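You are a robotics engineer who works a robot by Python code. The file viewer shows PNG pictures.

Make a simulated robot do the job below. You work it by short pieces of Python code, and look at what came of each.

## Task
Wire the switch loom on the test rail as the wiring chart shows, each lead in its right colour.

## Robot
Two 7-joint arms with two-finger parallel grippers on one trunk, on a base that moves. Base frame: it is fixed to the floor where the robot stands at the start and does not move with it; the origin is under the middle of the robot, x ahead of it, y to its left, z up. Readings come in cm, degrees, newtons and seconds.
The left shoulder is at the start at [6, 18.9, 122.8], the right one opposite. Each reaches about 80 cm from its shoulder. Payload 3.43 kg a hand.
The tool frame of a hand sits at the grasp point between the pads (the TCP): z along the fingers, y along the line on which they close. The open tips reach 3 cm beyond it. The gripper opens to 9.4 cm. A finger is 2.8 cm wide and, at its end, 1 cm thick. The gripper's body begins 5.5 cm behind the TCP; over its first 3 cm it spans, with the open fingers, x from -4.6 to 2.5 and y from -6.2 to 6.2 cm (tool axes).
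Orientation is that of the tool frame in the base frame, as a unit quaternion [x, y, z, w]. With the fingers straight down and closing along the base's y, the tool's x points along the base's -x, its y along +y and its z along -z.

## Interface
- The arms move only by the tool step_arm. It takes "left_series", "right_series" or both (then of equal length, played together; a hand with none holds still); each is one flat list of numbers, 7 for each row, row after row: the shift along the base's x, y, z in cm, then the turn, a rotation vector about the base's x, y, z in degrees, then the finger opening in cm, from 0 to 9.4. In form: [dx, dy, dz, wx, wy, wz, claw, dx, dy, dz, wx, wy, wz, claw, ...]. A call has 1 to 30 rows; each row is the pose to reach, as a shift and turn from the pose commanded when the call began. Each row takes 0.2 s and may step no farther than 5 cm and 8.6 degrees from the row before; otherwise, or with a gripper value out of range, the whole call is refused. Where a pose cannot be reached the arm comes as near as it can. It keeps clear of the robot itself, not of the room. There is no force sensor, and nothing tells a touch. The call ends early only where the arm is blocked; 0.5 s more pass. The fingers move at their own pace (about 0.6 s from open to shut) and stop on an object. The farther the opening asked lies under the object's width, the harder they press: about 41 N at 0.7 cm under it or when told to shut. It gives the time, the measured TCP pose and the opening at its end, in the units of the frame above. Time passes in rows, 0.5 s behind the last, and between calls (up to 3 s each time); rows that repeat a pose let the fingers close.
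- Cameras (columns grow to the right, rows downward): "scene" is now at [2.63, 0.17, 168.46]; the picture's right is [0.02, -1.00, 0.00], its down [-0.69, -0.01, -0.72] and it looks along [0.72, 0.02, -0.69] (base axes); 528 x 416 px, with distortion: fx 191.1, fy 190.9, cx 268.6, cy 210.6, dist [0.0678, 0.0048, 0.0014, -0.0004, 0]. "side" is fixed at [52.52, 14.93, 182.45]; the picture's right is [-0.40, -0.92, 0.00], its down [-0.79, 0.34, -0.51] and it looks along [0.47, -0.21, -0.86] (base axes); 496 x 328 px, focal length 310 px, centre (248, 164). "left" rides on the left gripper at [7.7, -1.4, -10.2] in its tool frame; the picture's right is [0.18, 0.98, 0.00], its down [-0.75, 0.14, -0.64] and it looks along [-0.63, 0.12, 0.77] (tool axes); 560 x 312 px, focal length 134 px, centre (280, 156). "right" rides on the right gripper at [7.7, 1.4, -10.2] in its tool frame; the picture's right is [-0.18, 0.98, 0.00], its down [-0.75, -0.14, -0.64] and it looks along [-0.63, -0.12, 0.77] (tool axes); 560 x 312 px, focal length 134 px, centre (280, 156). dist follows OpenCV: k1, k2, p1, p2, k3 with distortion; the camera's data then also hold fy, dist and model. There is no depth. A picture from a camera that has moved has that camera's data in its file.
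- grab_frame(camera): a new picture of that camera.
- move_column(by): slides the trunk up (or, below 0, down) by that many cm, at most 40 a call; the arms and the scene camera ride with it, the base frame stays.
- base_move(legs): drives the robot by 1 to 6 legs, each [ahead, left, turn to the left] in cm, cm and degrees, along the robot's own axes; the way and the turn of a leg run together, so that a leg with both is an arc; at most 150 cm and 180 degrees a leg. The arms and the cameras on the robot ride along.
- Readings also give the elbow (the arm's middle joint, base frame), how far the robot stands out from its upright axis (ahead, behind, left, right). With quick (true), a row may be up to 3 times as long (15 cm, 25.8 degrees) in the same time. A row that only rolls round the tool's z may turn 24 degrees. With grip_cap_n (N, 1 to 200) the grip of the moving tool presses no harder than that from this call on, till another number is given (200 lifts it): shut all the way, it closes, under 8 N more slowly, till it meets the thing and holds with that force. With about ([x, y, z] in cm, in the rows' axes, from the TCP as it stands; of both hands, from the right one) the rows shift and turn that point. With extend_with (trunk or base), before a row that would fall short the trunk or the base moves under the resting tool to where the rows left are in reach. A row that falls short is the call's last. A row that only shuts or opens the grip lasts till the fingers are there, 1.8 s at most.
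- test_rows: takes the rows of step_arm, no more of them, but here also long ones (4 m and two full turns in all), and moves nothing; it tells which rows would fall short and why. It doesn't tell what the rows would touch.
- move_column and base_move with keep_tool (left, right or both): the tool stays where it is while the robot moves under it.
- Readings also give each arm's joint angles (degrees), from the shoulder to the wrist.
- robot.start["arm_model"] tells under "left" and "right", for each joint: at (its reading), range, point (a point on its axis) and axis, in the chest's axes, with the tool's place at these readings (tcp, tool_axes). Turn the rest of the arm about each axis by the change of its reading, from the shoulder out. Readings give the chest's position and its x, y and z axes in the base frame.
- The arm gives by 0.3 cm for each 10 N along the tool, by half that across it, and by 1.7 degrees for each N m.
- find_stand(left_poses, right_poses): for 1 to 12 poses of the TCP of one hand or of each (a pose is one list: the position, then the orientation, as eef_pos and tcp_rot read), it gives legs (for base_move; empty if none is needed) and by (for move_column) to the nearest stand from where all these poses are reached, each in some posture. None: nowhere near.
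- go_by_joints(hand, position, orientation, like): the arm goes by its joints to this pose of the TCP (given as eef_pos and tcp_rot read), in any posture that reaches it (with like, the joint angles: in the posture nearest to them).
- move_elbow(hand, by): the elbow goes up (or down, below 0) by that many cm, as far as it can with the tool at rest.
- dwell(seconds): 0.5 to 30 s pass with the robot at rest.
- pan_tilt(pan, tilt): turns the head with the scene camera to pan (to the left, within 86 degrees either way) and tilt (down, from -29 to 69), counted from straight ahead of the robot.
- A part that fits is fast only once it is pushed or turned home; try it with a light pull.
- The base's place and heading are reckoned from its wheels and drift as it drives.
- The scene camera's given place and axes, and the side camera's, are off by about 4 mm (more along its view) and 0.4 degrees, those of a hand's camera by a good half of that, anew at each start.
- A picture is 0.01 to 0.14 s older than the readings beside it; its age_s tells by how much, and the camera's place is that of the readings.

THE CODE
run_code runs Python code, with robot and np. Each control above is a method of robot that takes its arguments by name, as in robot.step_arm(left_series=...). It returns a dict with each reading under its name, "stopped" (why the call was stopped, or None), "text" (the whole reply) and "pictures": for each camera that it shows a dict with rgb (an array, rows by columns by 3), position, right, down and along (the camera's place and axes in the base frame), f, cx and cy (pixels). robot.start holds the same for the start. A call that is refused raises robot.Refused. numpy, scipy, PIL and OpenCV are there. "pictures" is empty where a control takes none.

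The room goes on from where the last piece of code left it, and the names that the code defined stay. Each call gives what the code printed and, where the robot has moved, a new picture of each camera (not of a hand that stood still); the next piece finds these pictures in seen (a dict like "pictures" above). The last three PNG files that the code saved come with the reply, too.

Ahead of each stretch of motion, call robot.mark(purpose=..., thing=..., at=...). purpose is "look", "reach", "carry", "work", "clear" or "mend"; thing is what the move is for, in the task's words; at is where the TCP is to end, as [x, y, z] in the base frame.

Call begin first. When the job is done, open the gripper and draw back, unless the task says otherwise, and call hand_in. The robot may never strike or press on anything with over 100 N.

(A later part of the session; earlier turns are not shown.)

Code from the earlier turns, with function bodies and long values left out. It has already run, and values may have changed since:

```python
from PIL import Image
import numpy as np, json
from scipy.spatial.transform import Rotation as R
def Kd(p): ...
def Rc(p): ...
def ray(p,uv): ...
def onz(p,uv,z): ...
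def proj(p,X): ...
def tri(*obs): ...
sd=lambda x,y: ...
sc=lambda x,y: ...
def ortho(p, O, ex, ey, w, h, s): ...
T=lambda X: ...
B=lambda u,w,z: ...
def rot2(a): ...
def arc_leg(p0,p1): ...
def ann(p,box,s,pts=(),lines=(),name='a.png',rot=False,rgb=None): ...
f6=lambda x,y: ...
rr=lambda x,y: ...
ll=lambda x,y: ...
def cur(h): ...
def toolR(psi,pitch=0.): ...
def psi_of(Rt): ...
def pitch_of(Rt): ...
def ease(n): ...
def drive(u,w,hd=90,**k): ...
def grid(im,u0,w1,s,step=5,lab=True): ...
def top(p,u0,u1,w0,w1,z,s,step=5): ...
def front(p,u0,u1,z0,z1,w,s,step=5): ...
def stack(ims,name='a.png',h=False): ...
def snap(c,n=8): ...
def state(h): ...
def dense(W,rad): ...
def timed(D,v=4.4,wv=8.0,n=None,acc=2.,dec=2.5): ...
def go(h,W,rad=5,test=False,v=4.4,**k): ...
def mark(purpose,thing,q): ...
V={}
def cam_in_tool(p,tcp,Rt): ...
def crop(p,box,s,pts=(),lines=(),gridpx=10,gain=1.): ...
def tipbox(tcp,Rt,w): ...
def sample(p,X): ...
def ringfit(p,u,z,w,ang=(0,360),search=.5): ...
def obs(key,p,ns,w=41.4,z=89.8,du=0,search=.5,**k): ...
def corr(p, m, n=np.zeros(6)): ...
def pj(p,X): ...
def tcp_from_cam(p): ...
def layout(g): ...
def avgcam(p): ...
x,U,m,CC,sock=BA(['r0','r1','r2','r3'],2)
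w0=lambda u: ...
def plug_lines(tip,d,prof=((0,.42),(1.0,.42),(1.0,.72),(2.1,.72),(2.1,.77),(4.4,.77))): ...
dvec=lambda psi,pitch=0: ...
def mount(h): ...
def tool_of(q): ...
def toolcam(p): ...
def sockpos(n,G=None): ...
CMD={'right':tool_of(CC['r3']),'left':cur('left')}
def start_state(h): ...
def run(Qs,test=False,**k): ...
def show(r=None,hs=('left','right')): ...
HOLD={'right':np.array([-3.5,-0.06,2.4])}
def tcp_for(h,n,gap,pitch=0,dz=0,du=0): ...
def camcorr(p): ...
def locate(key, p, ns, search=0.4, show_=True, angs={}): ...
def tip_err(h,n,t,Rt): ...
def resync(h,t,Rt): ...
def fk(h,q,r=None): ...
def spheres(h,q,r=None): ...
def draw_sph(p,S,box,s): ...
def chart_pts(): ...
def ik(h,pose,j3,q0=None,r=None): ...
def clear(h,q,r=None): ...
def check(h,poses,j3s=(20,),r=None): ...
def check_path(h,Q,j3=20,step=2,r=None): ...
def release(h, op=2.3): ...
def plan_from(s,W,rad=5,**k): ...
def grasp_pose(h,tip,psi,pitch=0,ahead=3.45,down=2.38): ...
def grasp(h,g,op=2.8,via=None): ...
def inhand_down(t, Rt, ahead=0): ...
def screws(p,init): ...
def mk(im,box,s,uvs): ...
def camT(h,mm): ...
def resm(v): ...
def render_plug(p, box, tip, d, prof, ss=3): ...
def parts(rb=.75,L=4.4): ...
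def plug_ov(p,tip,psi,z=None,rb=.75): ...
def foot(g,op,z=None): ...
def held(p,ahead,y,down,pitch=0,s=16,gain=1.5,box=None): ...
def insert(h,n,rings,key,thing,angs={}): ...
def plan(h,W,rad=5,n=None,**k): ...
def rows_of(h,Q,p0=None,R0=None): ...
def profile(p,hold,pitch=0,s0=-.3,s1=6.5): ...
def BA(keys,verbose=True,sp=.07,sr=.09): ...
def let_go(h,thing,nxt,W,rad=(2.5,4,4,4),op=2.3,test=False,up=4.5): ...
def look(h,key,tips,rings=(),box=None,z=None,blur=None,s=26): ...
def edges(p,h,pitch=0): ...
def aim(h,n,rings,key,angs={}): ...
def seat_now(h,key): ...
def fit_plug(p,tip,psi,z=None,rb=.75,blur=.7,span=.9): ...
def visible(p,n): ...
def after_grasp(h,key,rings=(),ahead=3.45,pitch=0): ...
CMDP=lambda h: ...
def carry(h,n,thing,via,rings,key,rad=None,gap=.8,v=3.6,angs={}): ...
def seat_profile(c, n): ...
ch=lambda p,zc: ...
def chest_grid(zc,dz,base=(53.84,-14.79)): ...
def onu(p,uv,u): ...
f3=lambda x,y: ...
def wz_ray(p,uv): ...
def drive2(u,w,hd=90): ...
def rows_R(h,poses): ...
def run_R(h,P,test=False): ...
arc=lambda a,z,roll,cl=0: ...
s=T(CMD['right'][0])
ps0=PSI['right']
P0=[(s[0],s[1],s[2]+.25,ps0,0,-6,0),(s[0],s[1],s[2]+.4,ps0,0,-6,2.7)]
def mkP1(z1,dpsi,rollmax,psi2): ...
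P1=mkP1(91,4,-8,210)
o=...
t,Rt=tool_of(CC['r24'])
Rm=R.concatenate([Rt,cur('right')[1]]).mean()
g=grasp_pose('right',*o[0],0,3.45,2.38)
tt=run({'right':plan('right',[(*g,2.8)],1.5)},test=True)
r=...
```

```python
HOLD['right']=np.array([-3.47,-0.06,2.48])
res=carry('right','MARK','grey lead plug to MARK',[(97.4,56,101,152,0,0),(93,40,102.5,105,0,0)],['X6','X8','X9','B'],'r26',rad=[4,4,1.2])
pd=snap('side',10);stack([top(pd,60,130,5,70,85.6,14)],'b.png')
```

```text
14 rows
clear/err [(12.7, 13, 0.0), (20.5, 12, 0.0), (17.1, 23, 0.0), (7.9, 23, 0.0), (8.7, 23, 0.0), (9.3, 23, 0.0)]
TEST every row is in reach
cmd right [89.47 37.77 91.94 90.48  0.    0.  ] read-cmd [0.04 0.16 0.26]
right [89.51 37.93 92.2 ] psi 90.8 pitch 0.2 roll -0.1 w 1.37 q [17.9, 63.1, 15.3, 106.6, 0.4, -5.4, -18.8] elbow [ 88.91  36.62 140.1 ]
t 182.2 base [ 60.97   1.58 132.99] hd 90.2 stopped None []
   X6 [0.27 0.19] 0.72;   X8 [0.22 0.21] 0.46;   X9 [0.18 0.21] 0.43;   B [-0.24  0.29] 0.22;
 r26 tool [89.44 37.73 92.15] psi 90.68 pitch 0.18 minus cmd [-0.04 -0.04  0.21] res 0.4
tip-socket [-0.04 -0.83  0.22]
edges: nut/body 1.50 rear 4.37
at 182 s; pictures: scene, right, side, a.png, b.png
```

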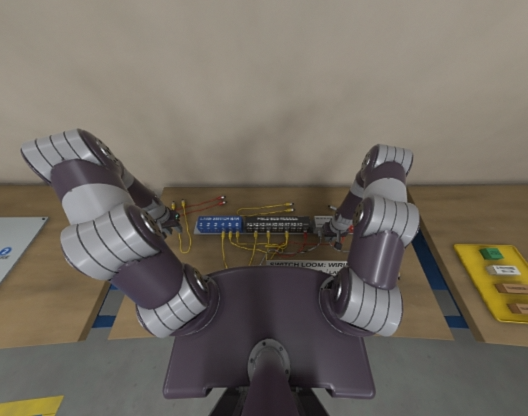

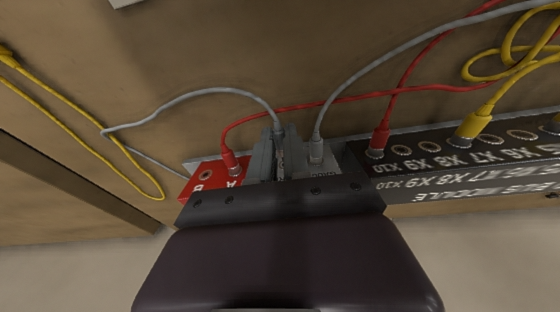

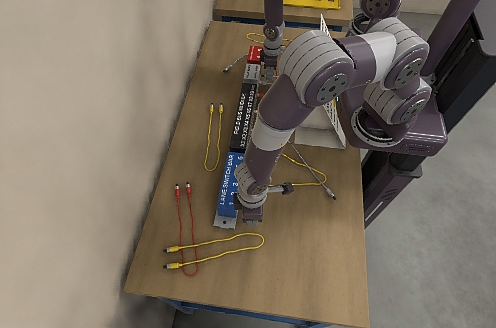

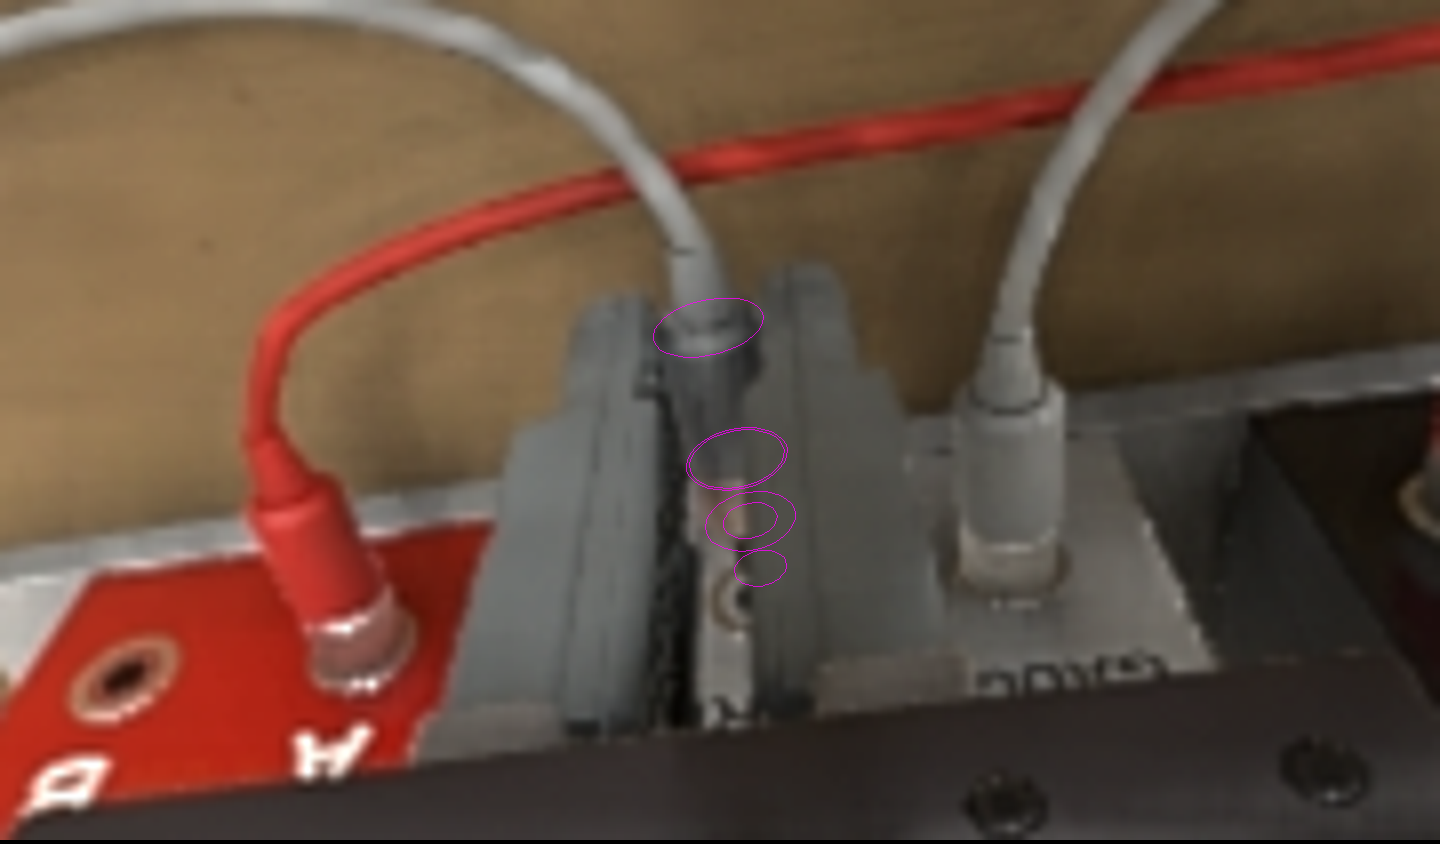

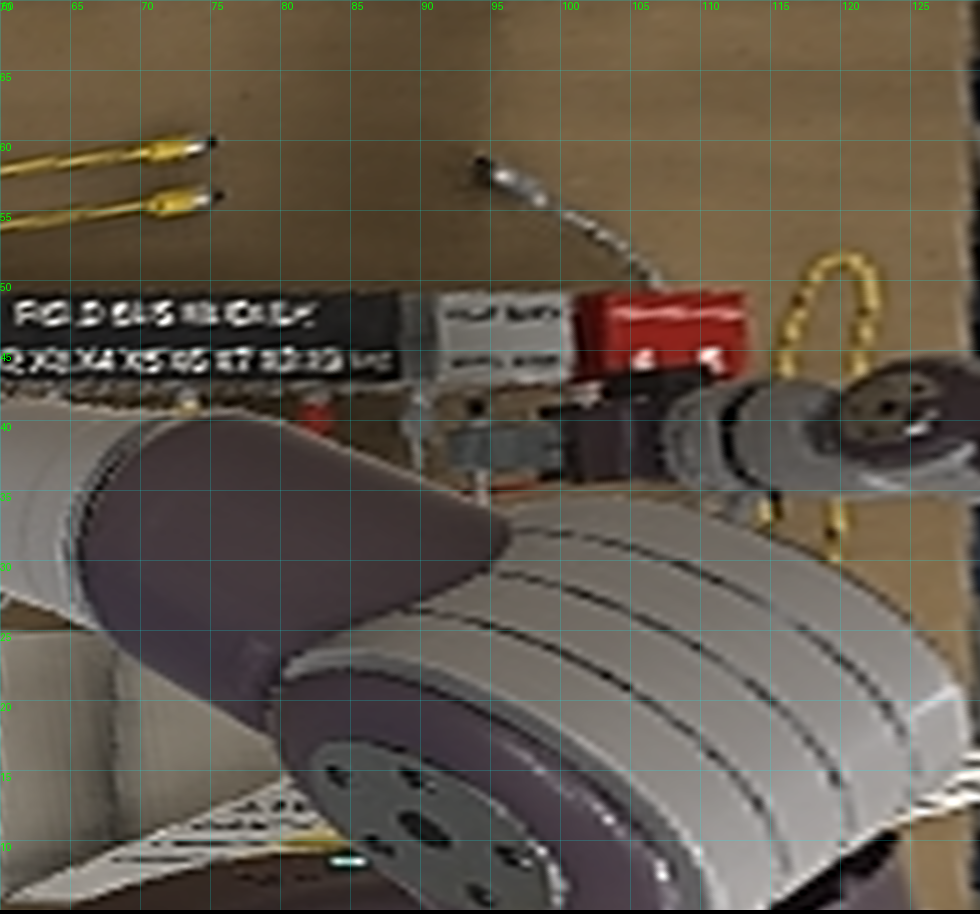

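```python
HOLD['right']=np.array([-3.42,-0.06,2.48])
e=insert('right','MARK',['X8','X9','B'],'r27','grey lead plug in MARK')
H=HOLD['right'];k='r27b' if e is not False else 'r27a'
stack([held(V[k],-H[0],H[1],H[2],0,s=8,box=(190,90,370,195))])
stack([top(CC[k],90,130,10,60,85.7,20)],'b.png')
```

```text
cmd right [89.46 39.47 91.94 90.48 -0.    0.  ] read-cmd [ 0.25 -0.24  0.14]
right [89.71 39.23 92.08] psi 90.4 pitch -0.1 roll -0.1 w 1.36 q [17.1, 64.3, 13.9, 103.8, 2.2, -2.0, -19.7] elbow [ 88.52  36.79 139.61]
t 183.5 base [ 60.98   1.57 133.  ] hd 90.1 stopped None []

 r27a tool [89.53 39.12 92.08] psi 90.43 pitch -0.08 minus cmd [ 0.07 -0.35  0.13] res 0.2
tip-socket [0.06 0.5  0.13]
cmd right [89.46 39.42 91.94 90.48 -0.    0.  ] read-cmd [-0.01  0.36 -0.03]
right [89.45 39.78 91.91] psi 90.7 pitch 0.5 roll -0.3 w 1.36 q [17.0, 64.3, 13.8, 103.5, 1.5, -2.4, -19.0] elbow [ 88.41  36.73 139.59]
t 185.2 base [ 60.97   1.6  132.99] hd 90.2 stopped None []

 r27b tool [89.49 39.7  92.04] psi 90.57 pitch 0.47 minus cmd [0.03 0.28 0.1 ] res 0.3
tip-socket after pull [0.03 1.1  0.12]
at 185 s; pictures: scene, right, side, a.png, b.png
```

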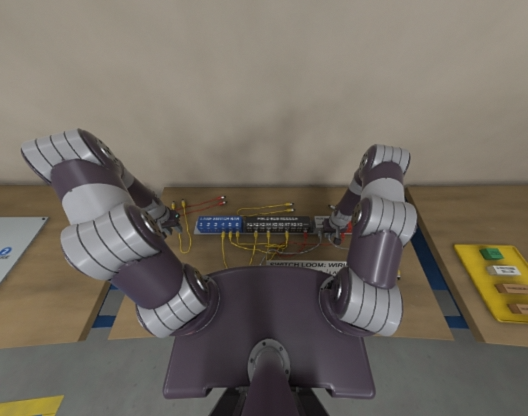

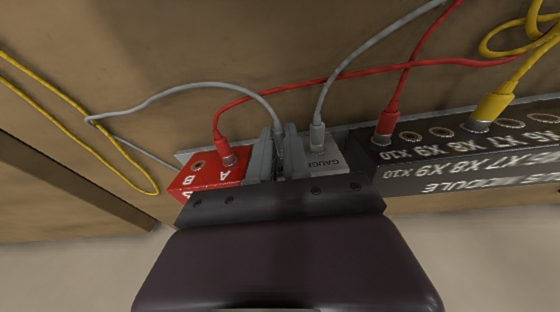

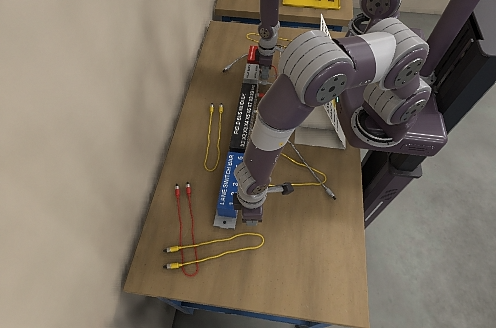

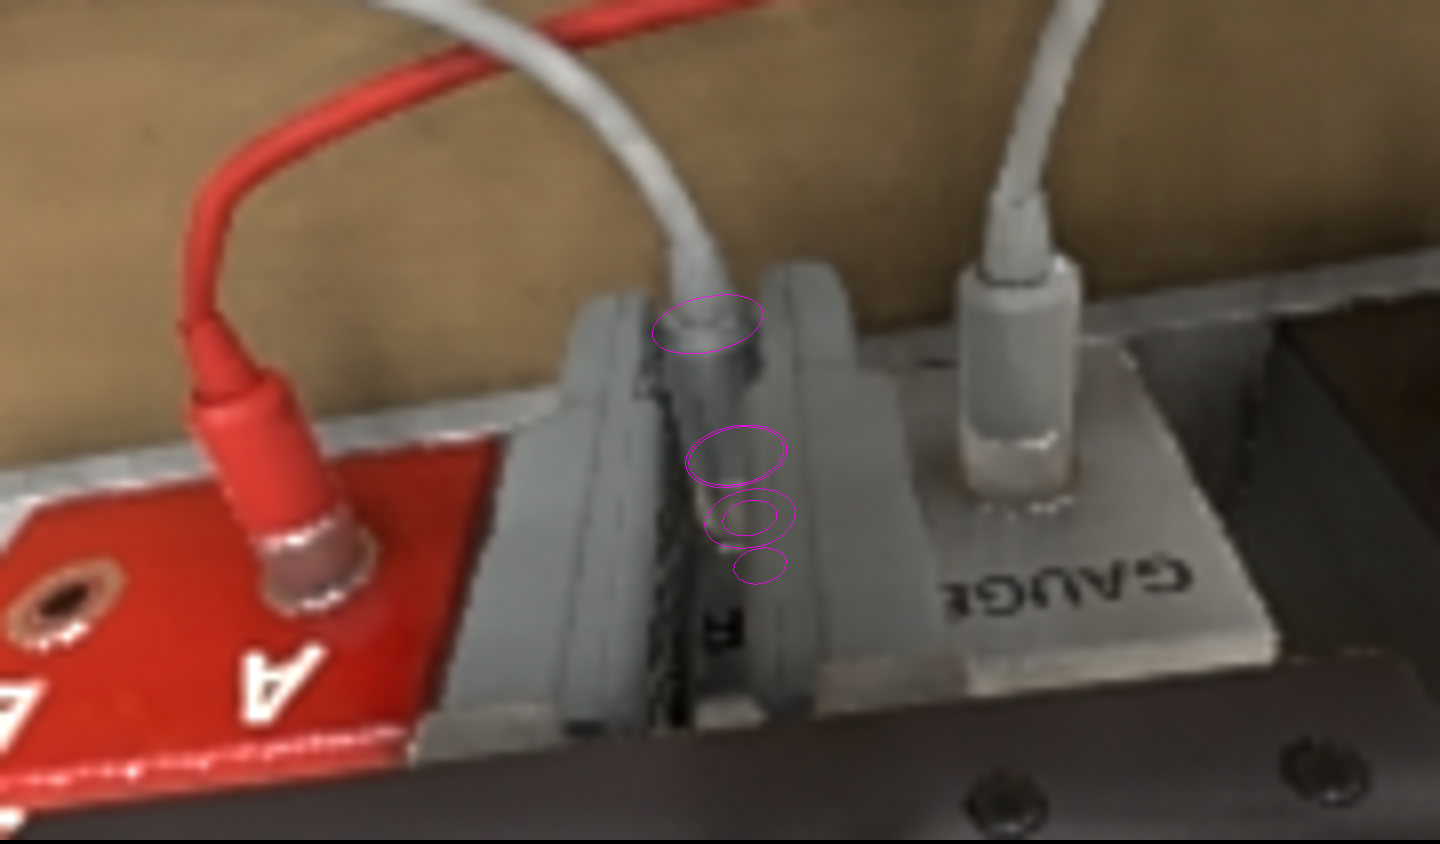

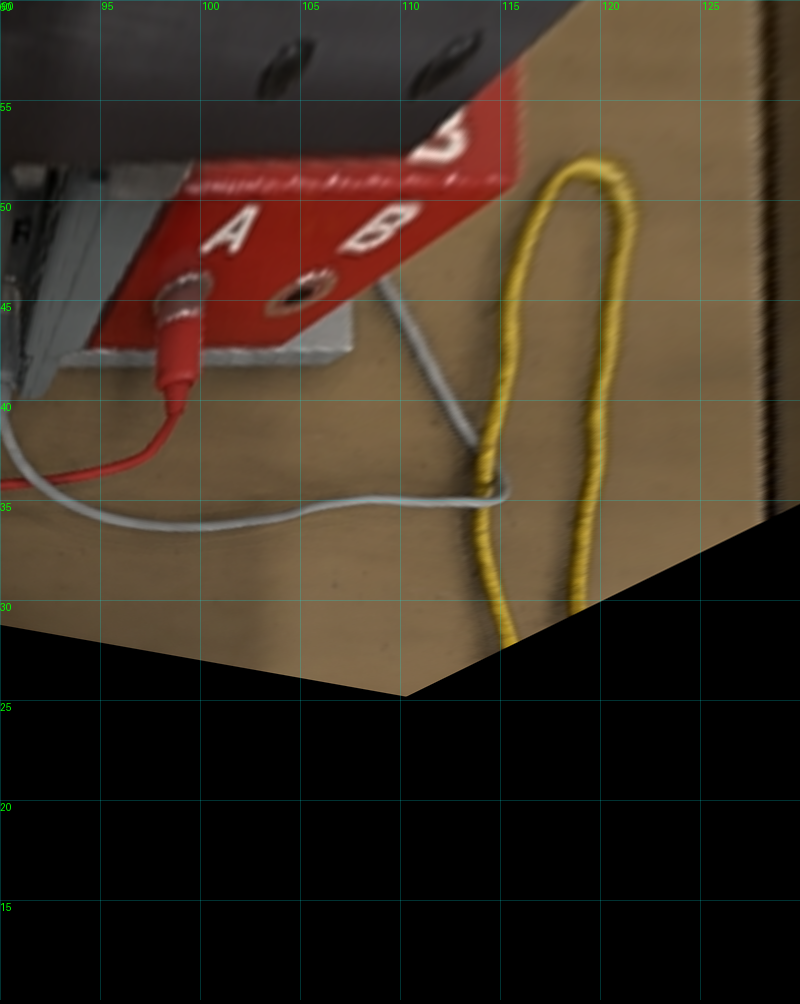

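```python
seat_now('right','r27b')
r=let_go('right','grey lead plug in MARK','grey lead second plug',[(92,44,100,110,0,2.8),(96.5,55,99,145),(97.3,56.3,95.5,150,0,2.8)],rad=(2.5,4,3),up=5.5)
if not r['stopped']:
    o=look('right','r28',[((93.6,58.4),150)])
```

```text
clear/err [(10.3, 23, 0.0), (11.5, 23, 0.0), (19.5, 23, 0.0), (19.3, 12, 0.0), (18.8, 12, 0.0)]
11 rows
cmd right [89.49 39.7  92.04 90.48  0.    2.3 ] read-cmd [ 0.04  0.15 -0.12]
right [89.54 39.85 91.92] psi 90.7 pitch 0.0 roll 0.0 w 2.23 q [16.8, 64.5, 13.8, 102.8, -0.6, -1.1, -16.6] elbow [ 88.41  36.73 139.59]
t 186.0 base [ 60.98   1.57 132.99] hd 90.2 stopped None []
cmd right [ 97.3  56.3  95.5 150.    0.    2.8] read-cmd [ 0.11  0.18 -0.12]
right [97.41 56.48 95.38] psi 150.1 pitch 0.3 roll 0.2 w 2.78 q [20.0, 81.4, -2.0, 61.3, 0.3, 39.2, -80.2] elbow [ 90.45  37.91 134.84]
t 188.6 base [ 60.97   1.58 132.97] hd 90.2 stopped None []
tool [97.36 56.51 95.42] minus cmd [ 0.06  0.21 -0.08]
plug tip [94.05 59.44] psi 145.6 cost 0.116
at 189 s; pictures: scene, right, side, a.png
```

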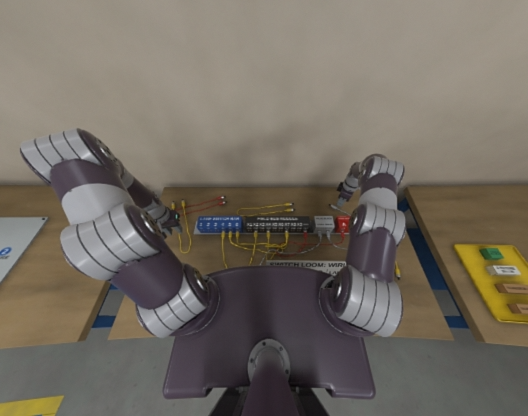

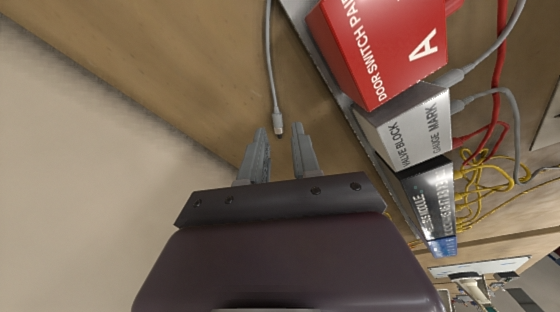

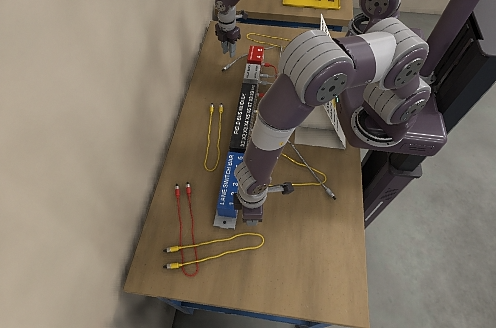

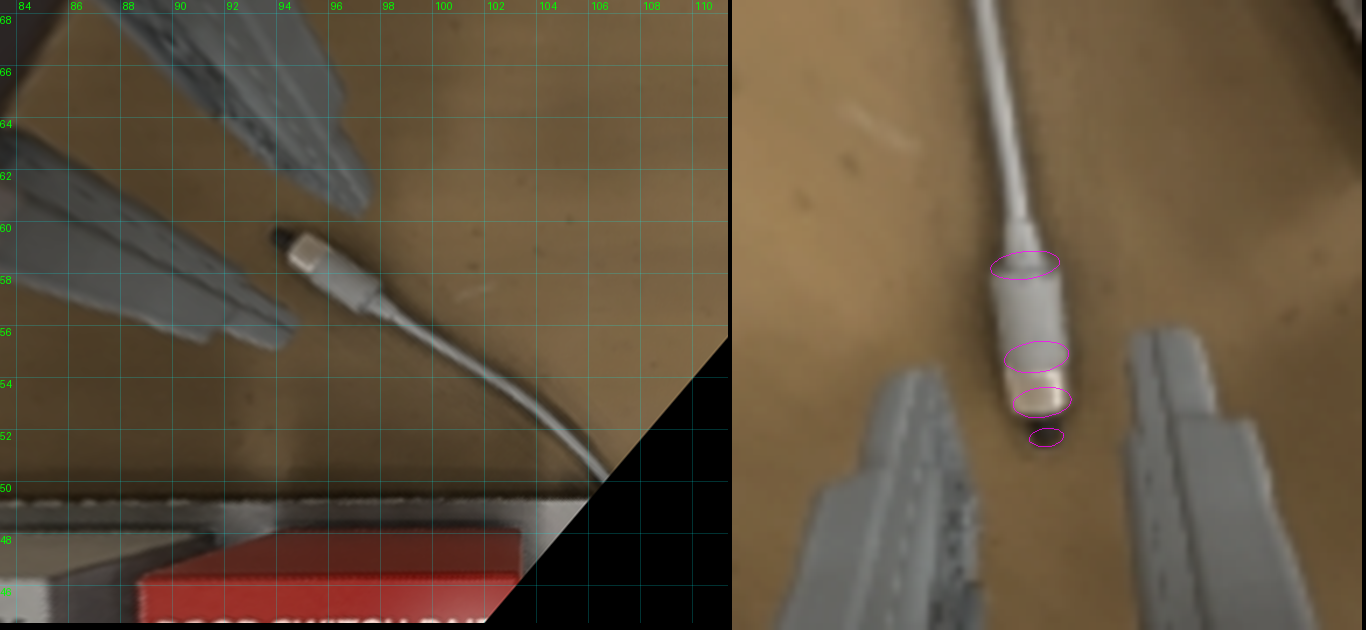

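```python
g=grasp_pose('right',*o[0],0,3.5,2.35);print(g)
mark('reach','grey lead second plug',g);r=grasp('right',g,2.8)
after_grasp('right','r29')
H=HOLD['right'];stack([held(V['r29'],-H[0],H[1],H[2],0,s=8,box=(190,90,370,195))])
W=[(98,53,103,143,0,0),(95,43,117,125,0,0),(86,40,118,110,0,0)]
Q=plan('right',W,[6,5],v=3.8);check_path('right',Q,15,3);run({'right':Q},test=True)
```

```text
[ 96.9   57.42  88.16 145.56   0.  ]
7 rows
cmd right [ 96.9   57.42  88.16 145.56   0.     0.  ] read-cmd [-0.02  0.19  0.06]
right [96.88 57.6  88.22] psi 145.4 pitch 0.1 roll 0.2 w 1.35 q [19.3, 99.0, -5.2, 42.4, 0.4, 43.8, -74.9] elbow [ 90.09  37.44 126.15]
t 190.5 base [ 60.97   1.58 132.97] hd 90.2 stopped None []
tool [96.85 57.49 88.25] minus cmd [-0.05  0.08  0.08]
down 2.3985396318237373
edges: nut/body 1.28 rear 4.10
clear/err [(13.3, 13, 0.0), (21.2, 12, 0.0), (20.0, 23, 0.0), (18.9, 23, 0.0), (18.1, 23, 0.0), (18.1, 23, 0.0)]
TEST every row is in reach
at 191 s; pictures: scene, right, side, a.png
```

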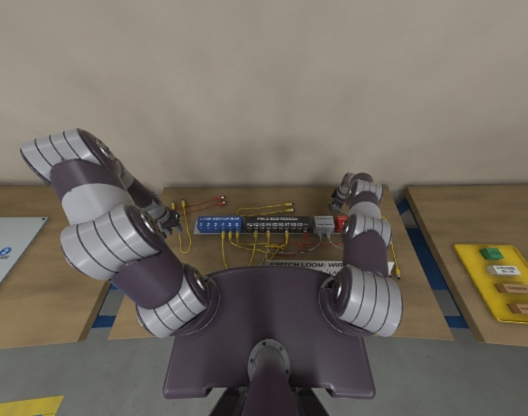

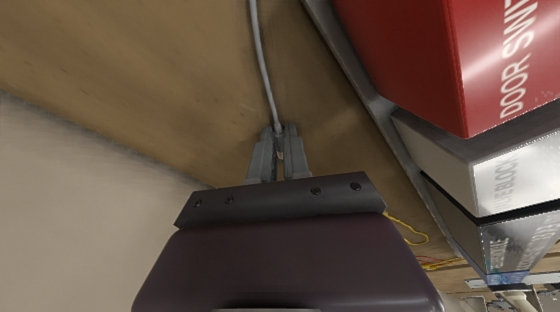

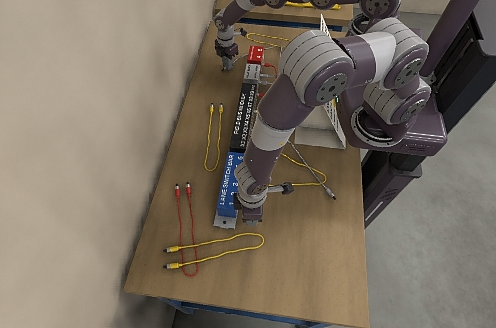

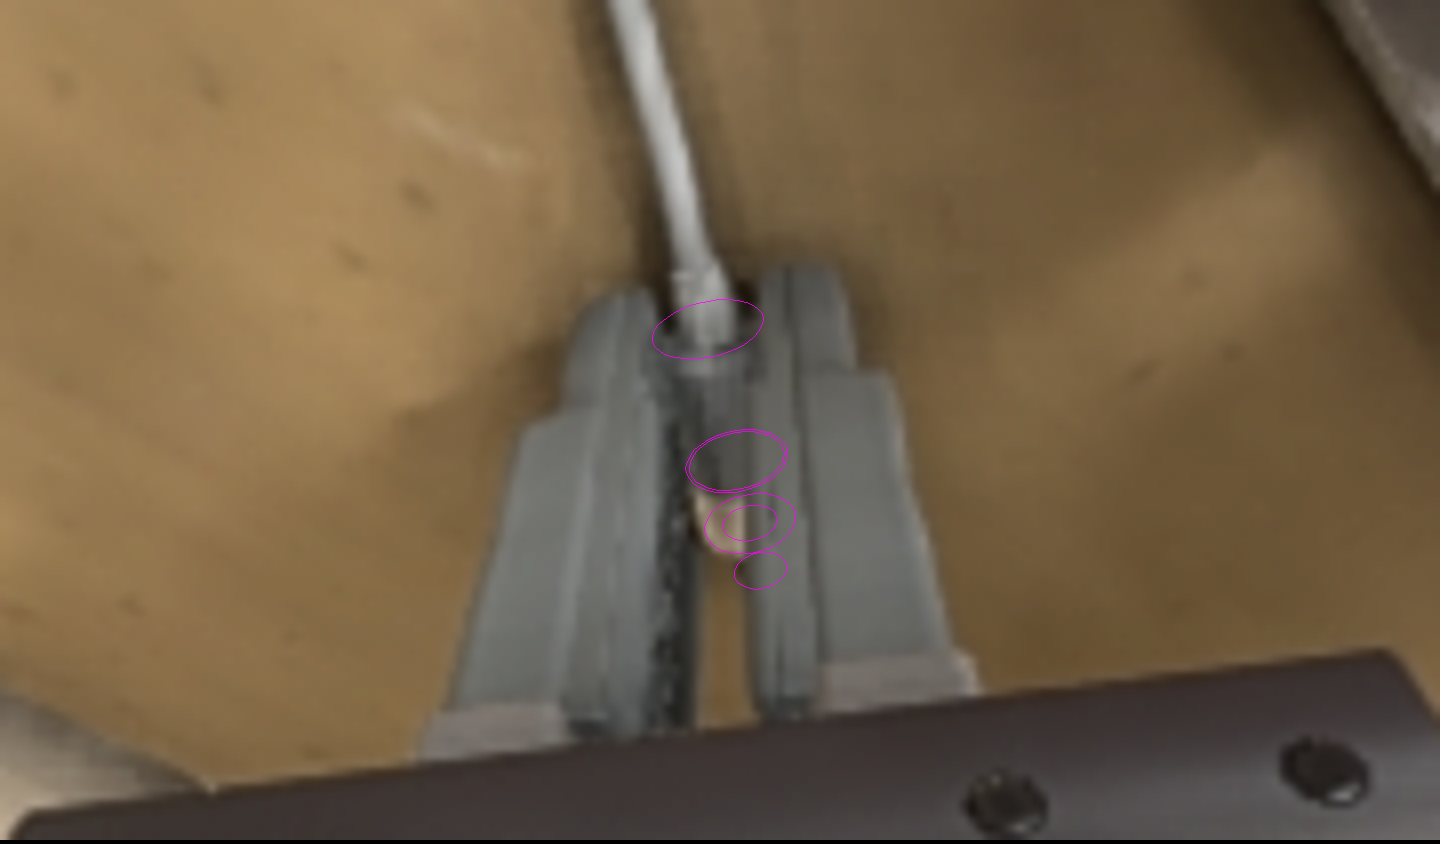

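```python
HOLD['right']=np.array([-3.57,-0.06,2.42])
mark('carry','grey lead second plug to X6',tcp_for('right','X6',.8,0));r=run({'right':Q})
pd=snap('side',10);pr=snap('right',8)
stack([top(pd,80,130,5,65,85.6,13),top(camcorr(pr),80,130,5,65,85.7,13)],h=True)
Image.fromarray(pr['rgb']).resize((1400,780),Image.LANCZOS).save('b.png')
```

```text
cmd right [ 86.  40. 118. 110.   0.   0.] read-cmd [0.08 0.09 0.13]
right [ 86.08  40.09 118.13] psi 110.1 pitch 0.1 roll 0.3 w 1.35 q [11.3, 19.3, 9.5, 120.3, 0.6, 31.0, -31.8] elbow [ 82.75  23.41 160.05]
t 193.7 base [ 60.97   1.58 132.97] hd 90.2 stopped None []
at 194 s; pictures: scene, right, side, a.png, b.png
```

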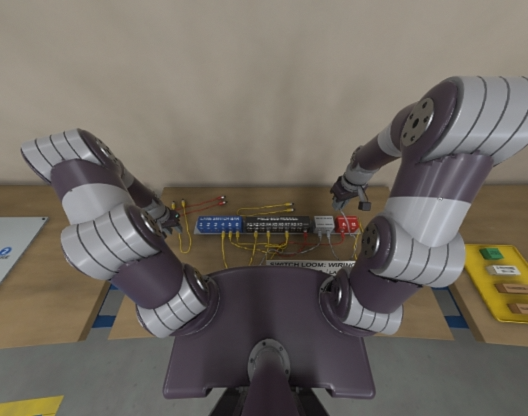

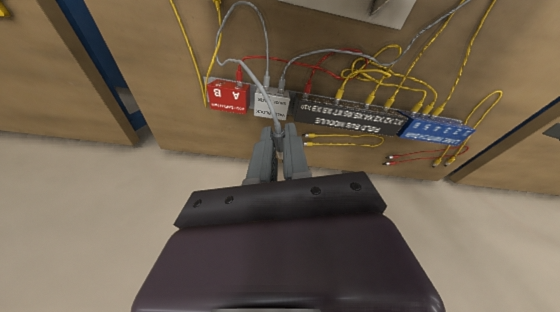

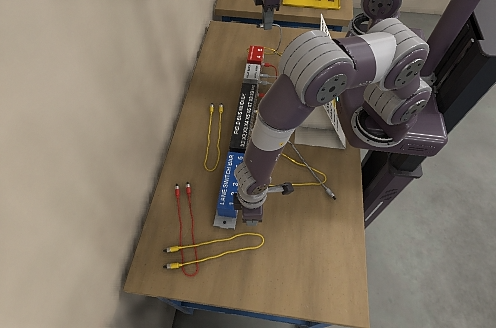

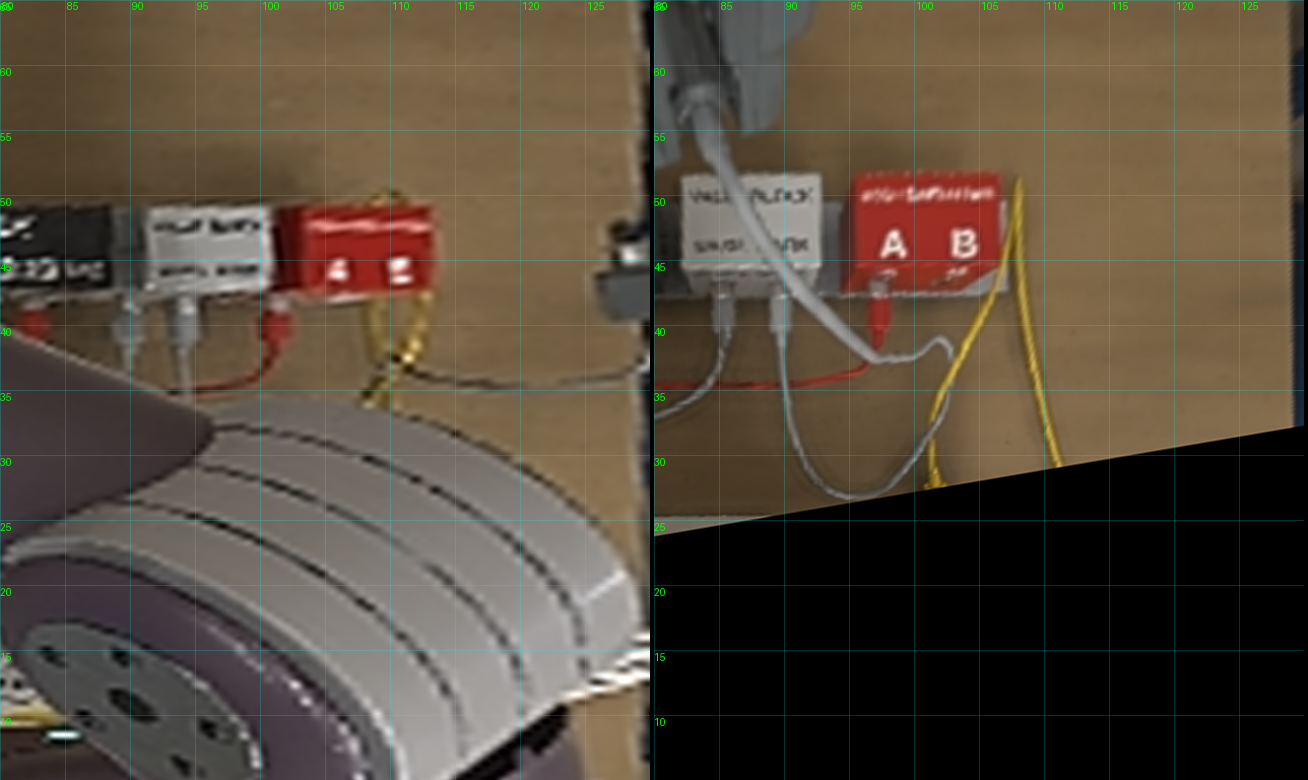

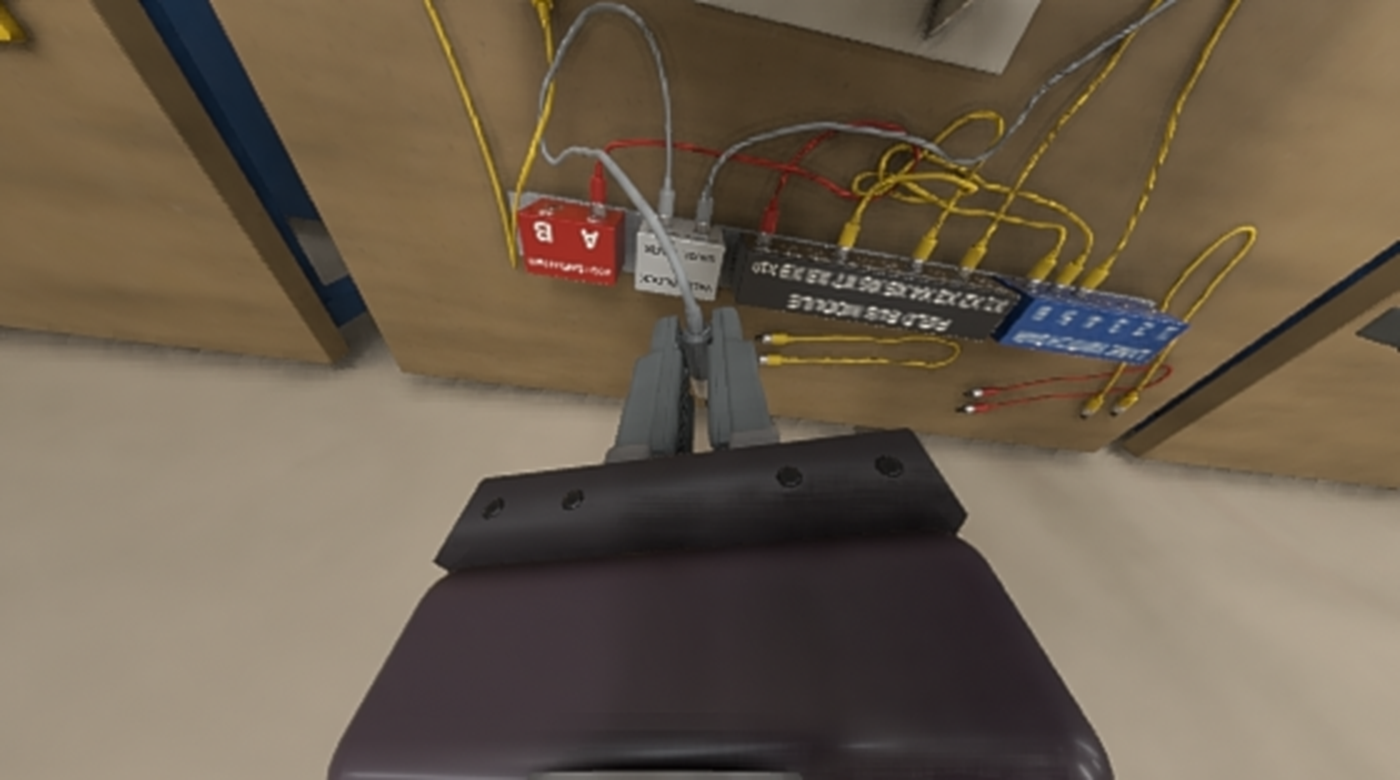

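```python
res=carry('right','X6','grey lead second plug to X6',[(69,37.5,103,93,0,0)],['X1','X3','X8','X9'],'r30',rad=[5,1.2])
pr=V['r30'];Image.fromarray(pr['rgb']).resize((1400,780),Image.LANCZOS).save('b.png')
```

```text
12 rows
clear/err [(17.5, 23, 0.0), (11.7, 23, 0.0), (6.6, 23, 0.0), (7.2, 23, 0.0), (8.6, 23, 0.0)]
TEST every row is in reach
cmd right [66.47 37.48 91.88 90.48  0.    0.  ] read-cmd [-0.15  0.01  0.11]
right [66.32 37.48 91.99] psi 90.9 pitch 0.2 roll -0.1 w 1.35 q [-24.3, 60.1, 21.7, 100.1, 6.3, -2.1, 17.3] elbow [ 67.11  34.72 139.92]
t 196.7 base [ 60.97   1.58 132.97] hd 90.2 stopped None []
   X1 [0.12 0.15] 0.42;   X3 [0.06 0.16] 0.41;   X8 [-0.07  0.14] 0.52;   X9 [-0.12  0.14] 0.39;
 r30 tool [66.26 37.36 92.01] psi 90.67 pitch 0.18 minus cmd [-0.21 -0.12  0.13] res 0.5
tip-socket [-0.21 -0.91  0.14]
edges: nut/body 2.03 rear 4.19
at 197 s; pictures: scene, right, side, a.png, b.png
```

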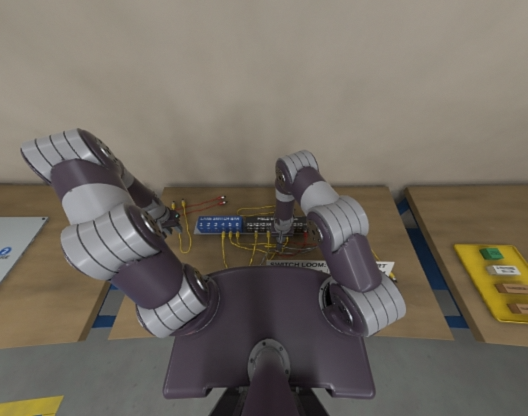

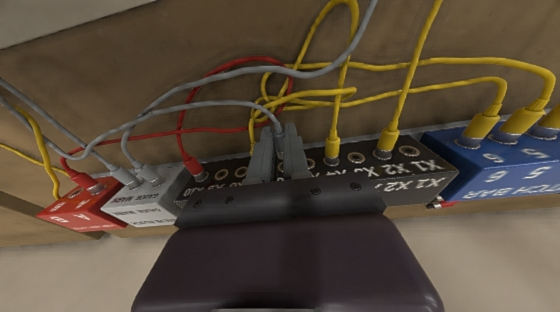

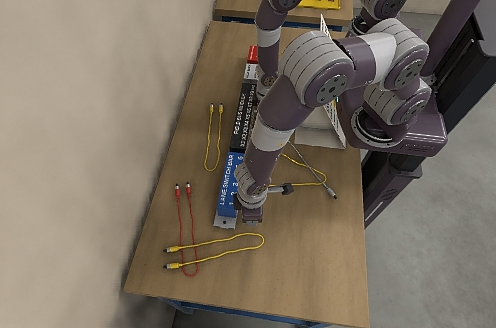

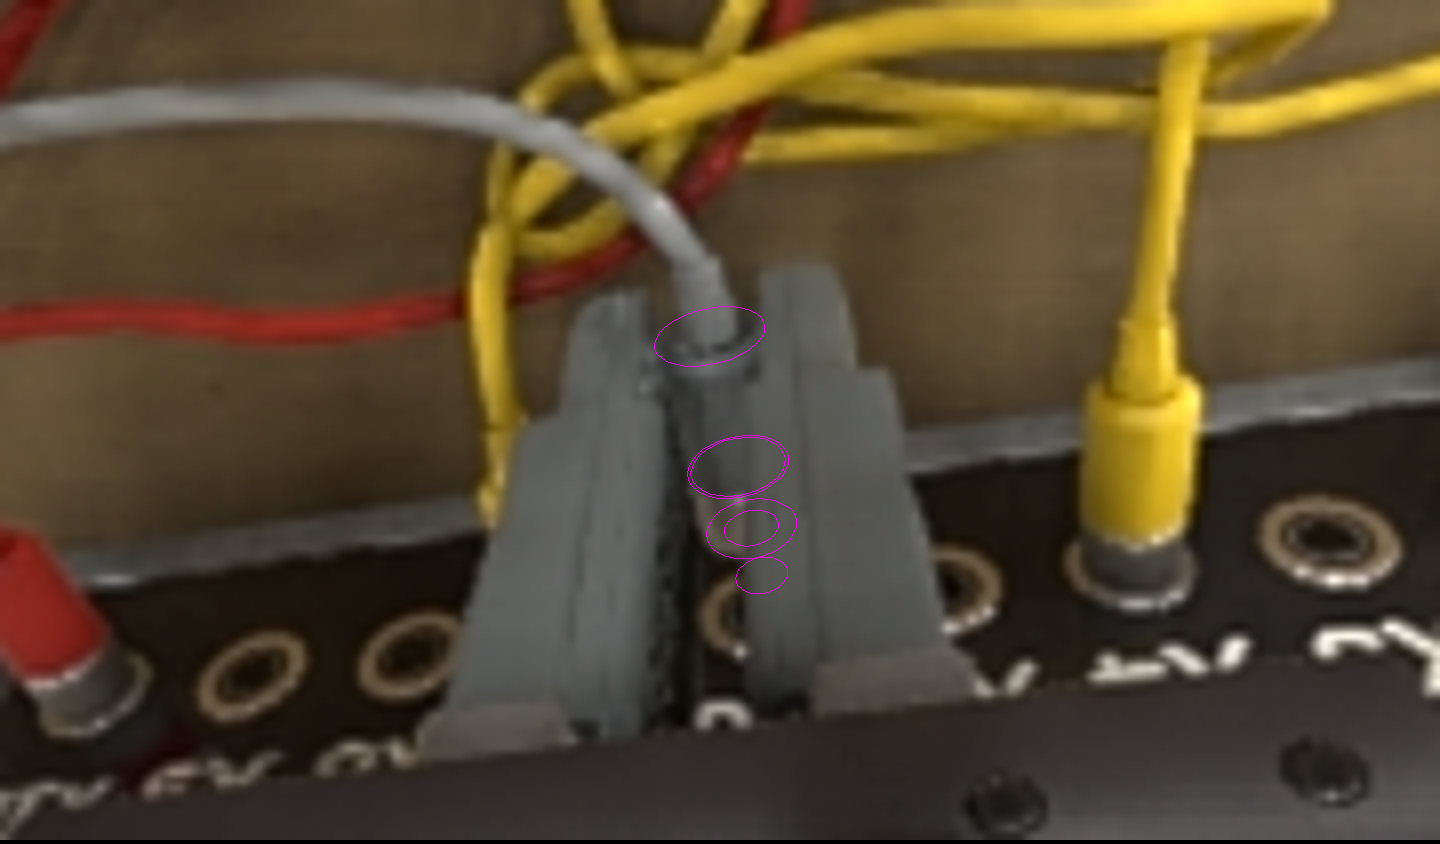

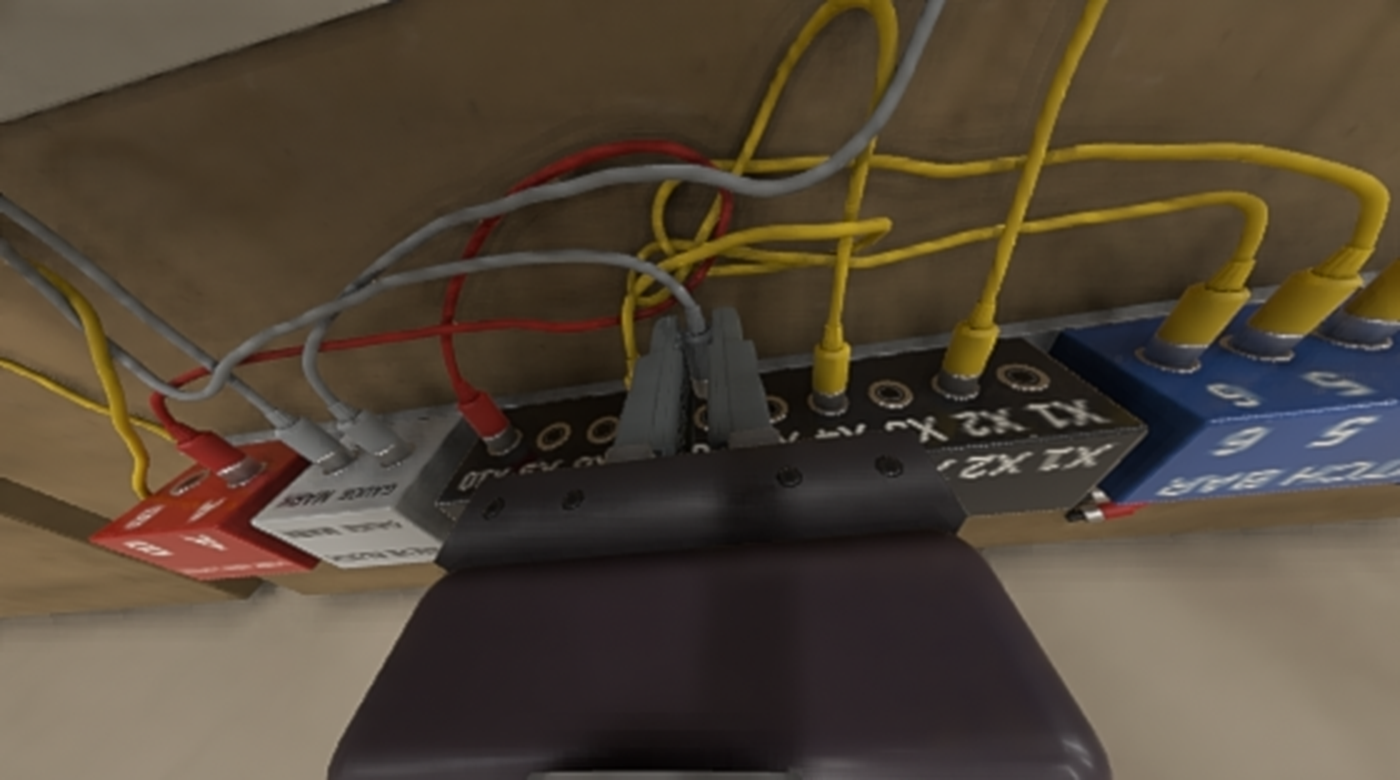

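```python
e=insert('right','X6',['X1','X3','X9'],'r31','grey lead plug in X6')
H=HOLD['right'];k='r31b' if e is not False else 'r31a'
stack([held(V[k],-H[0],H[1],H[2],0,s=8,box=(190,90,370,195))])
ps=snap('scene',20);pd=snap('side',20)
stack([top(ps,80,130,0,60,85.7,14),top(pd,80,130,0,60,85.7,14)],'b.png',h=True)
```

```text
cmd right [66.46 39.13 91.88 90.48 -0.    0.  ] read-cmd [-0.01 -0.2   0.01]
right [66.44 38.93 91.89] psi 90.5 pitch -0.2 roll -0.1 w 1.35 q [-22.8, 60.1, 22.9, 95.8, -1.0, 1.5, 23.5] elbow [ 68.3   35.19 139.31]
t 198.8 base [ 60.98   1.57 132.9 ] hd 90.2 stopped None []

 r31a tool [66.48 38.77 91.92] psi 90.43 pitch -0.27 minus cmd [ 0.02 -0.36  0.03] res 0.3
tip-socket [0.03 0.48 0.01]
cmd right [66.46 39.08 91.88 90.48 -0.    0.  ] read-cmd [ 0.06  0.4  -0.06]
right [66.51 39.48 91.82] psi 90.4 pitch 0.2 roll 0.0 w 1.35 q [-22.6, 59.9, 23.0, 95.5, -1.4, 1.2, 23.6] elbow [ 68.43  35.26 139.53]
t 200.2 base [ 60.98   1.6  132.92] hd 90.2 stopped None []

 r31b tool [66.48 39.31 91.89] psi 90.44 pitch 0.26 minus cmd [0.02 0.24 0.  ] res 0.2
tip-socket after pull [0.02 1.05 0.02]
at 200 s; pictures: scene, right, side, a.png, b.png
```

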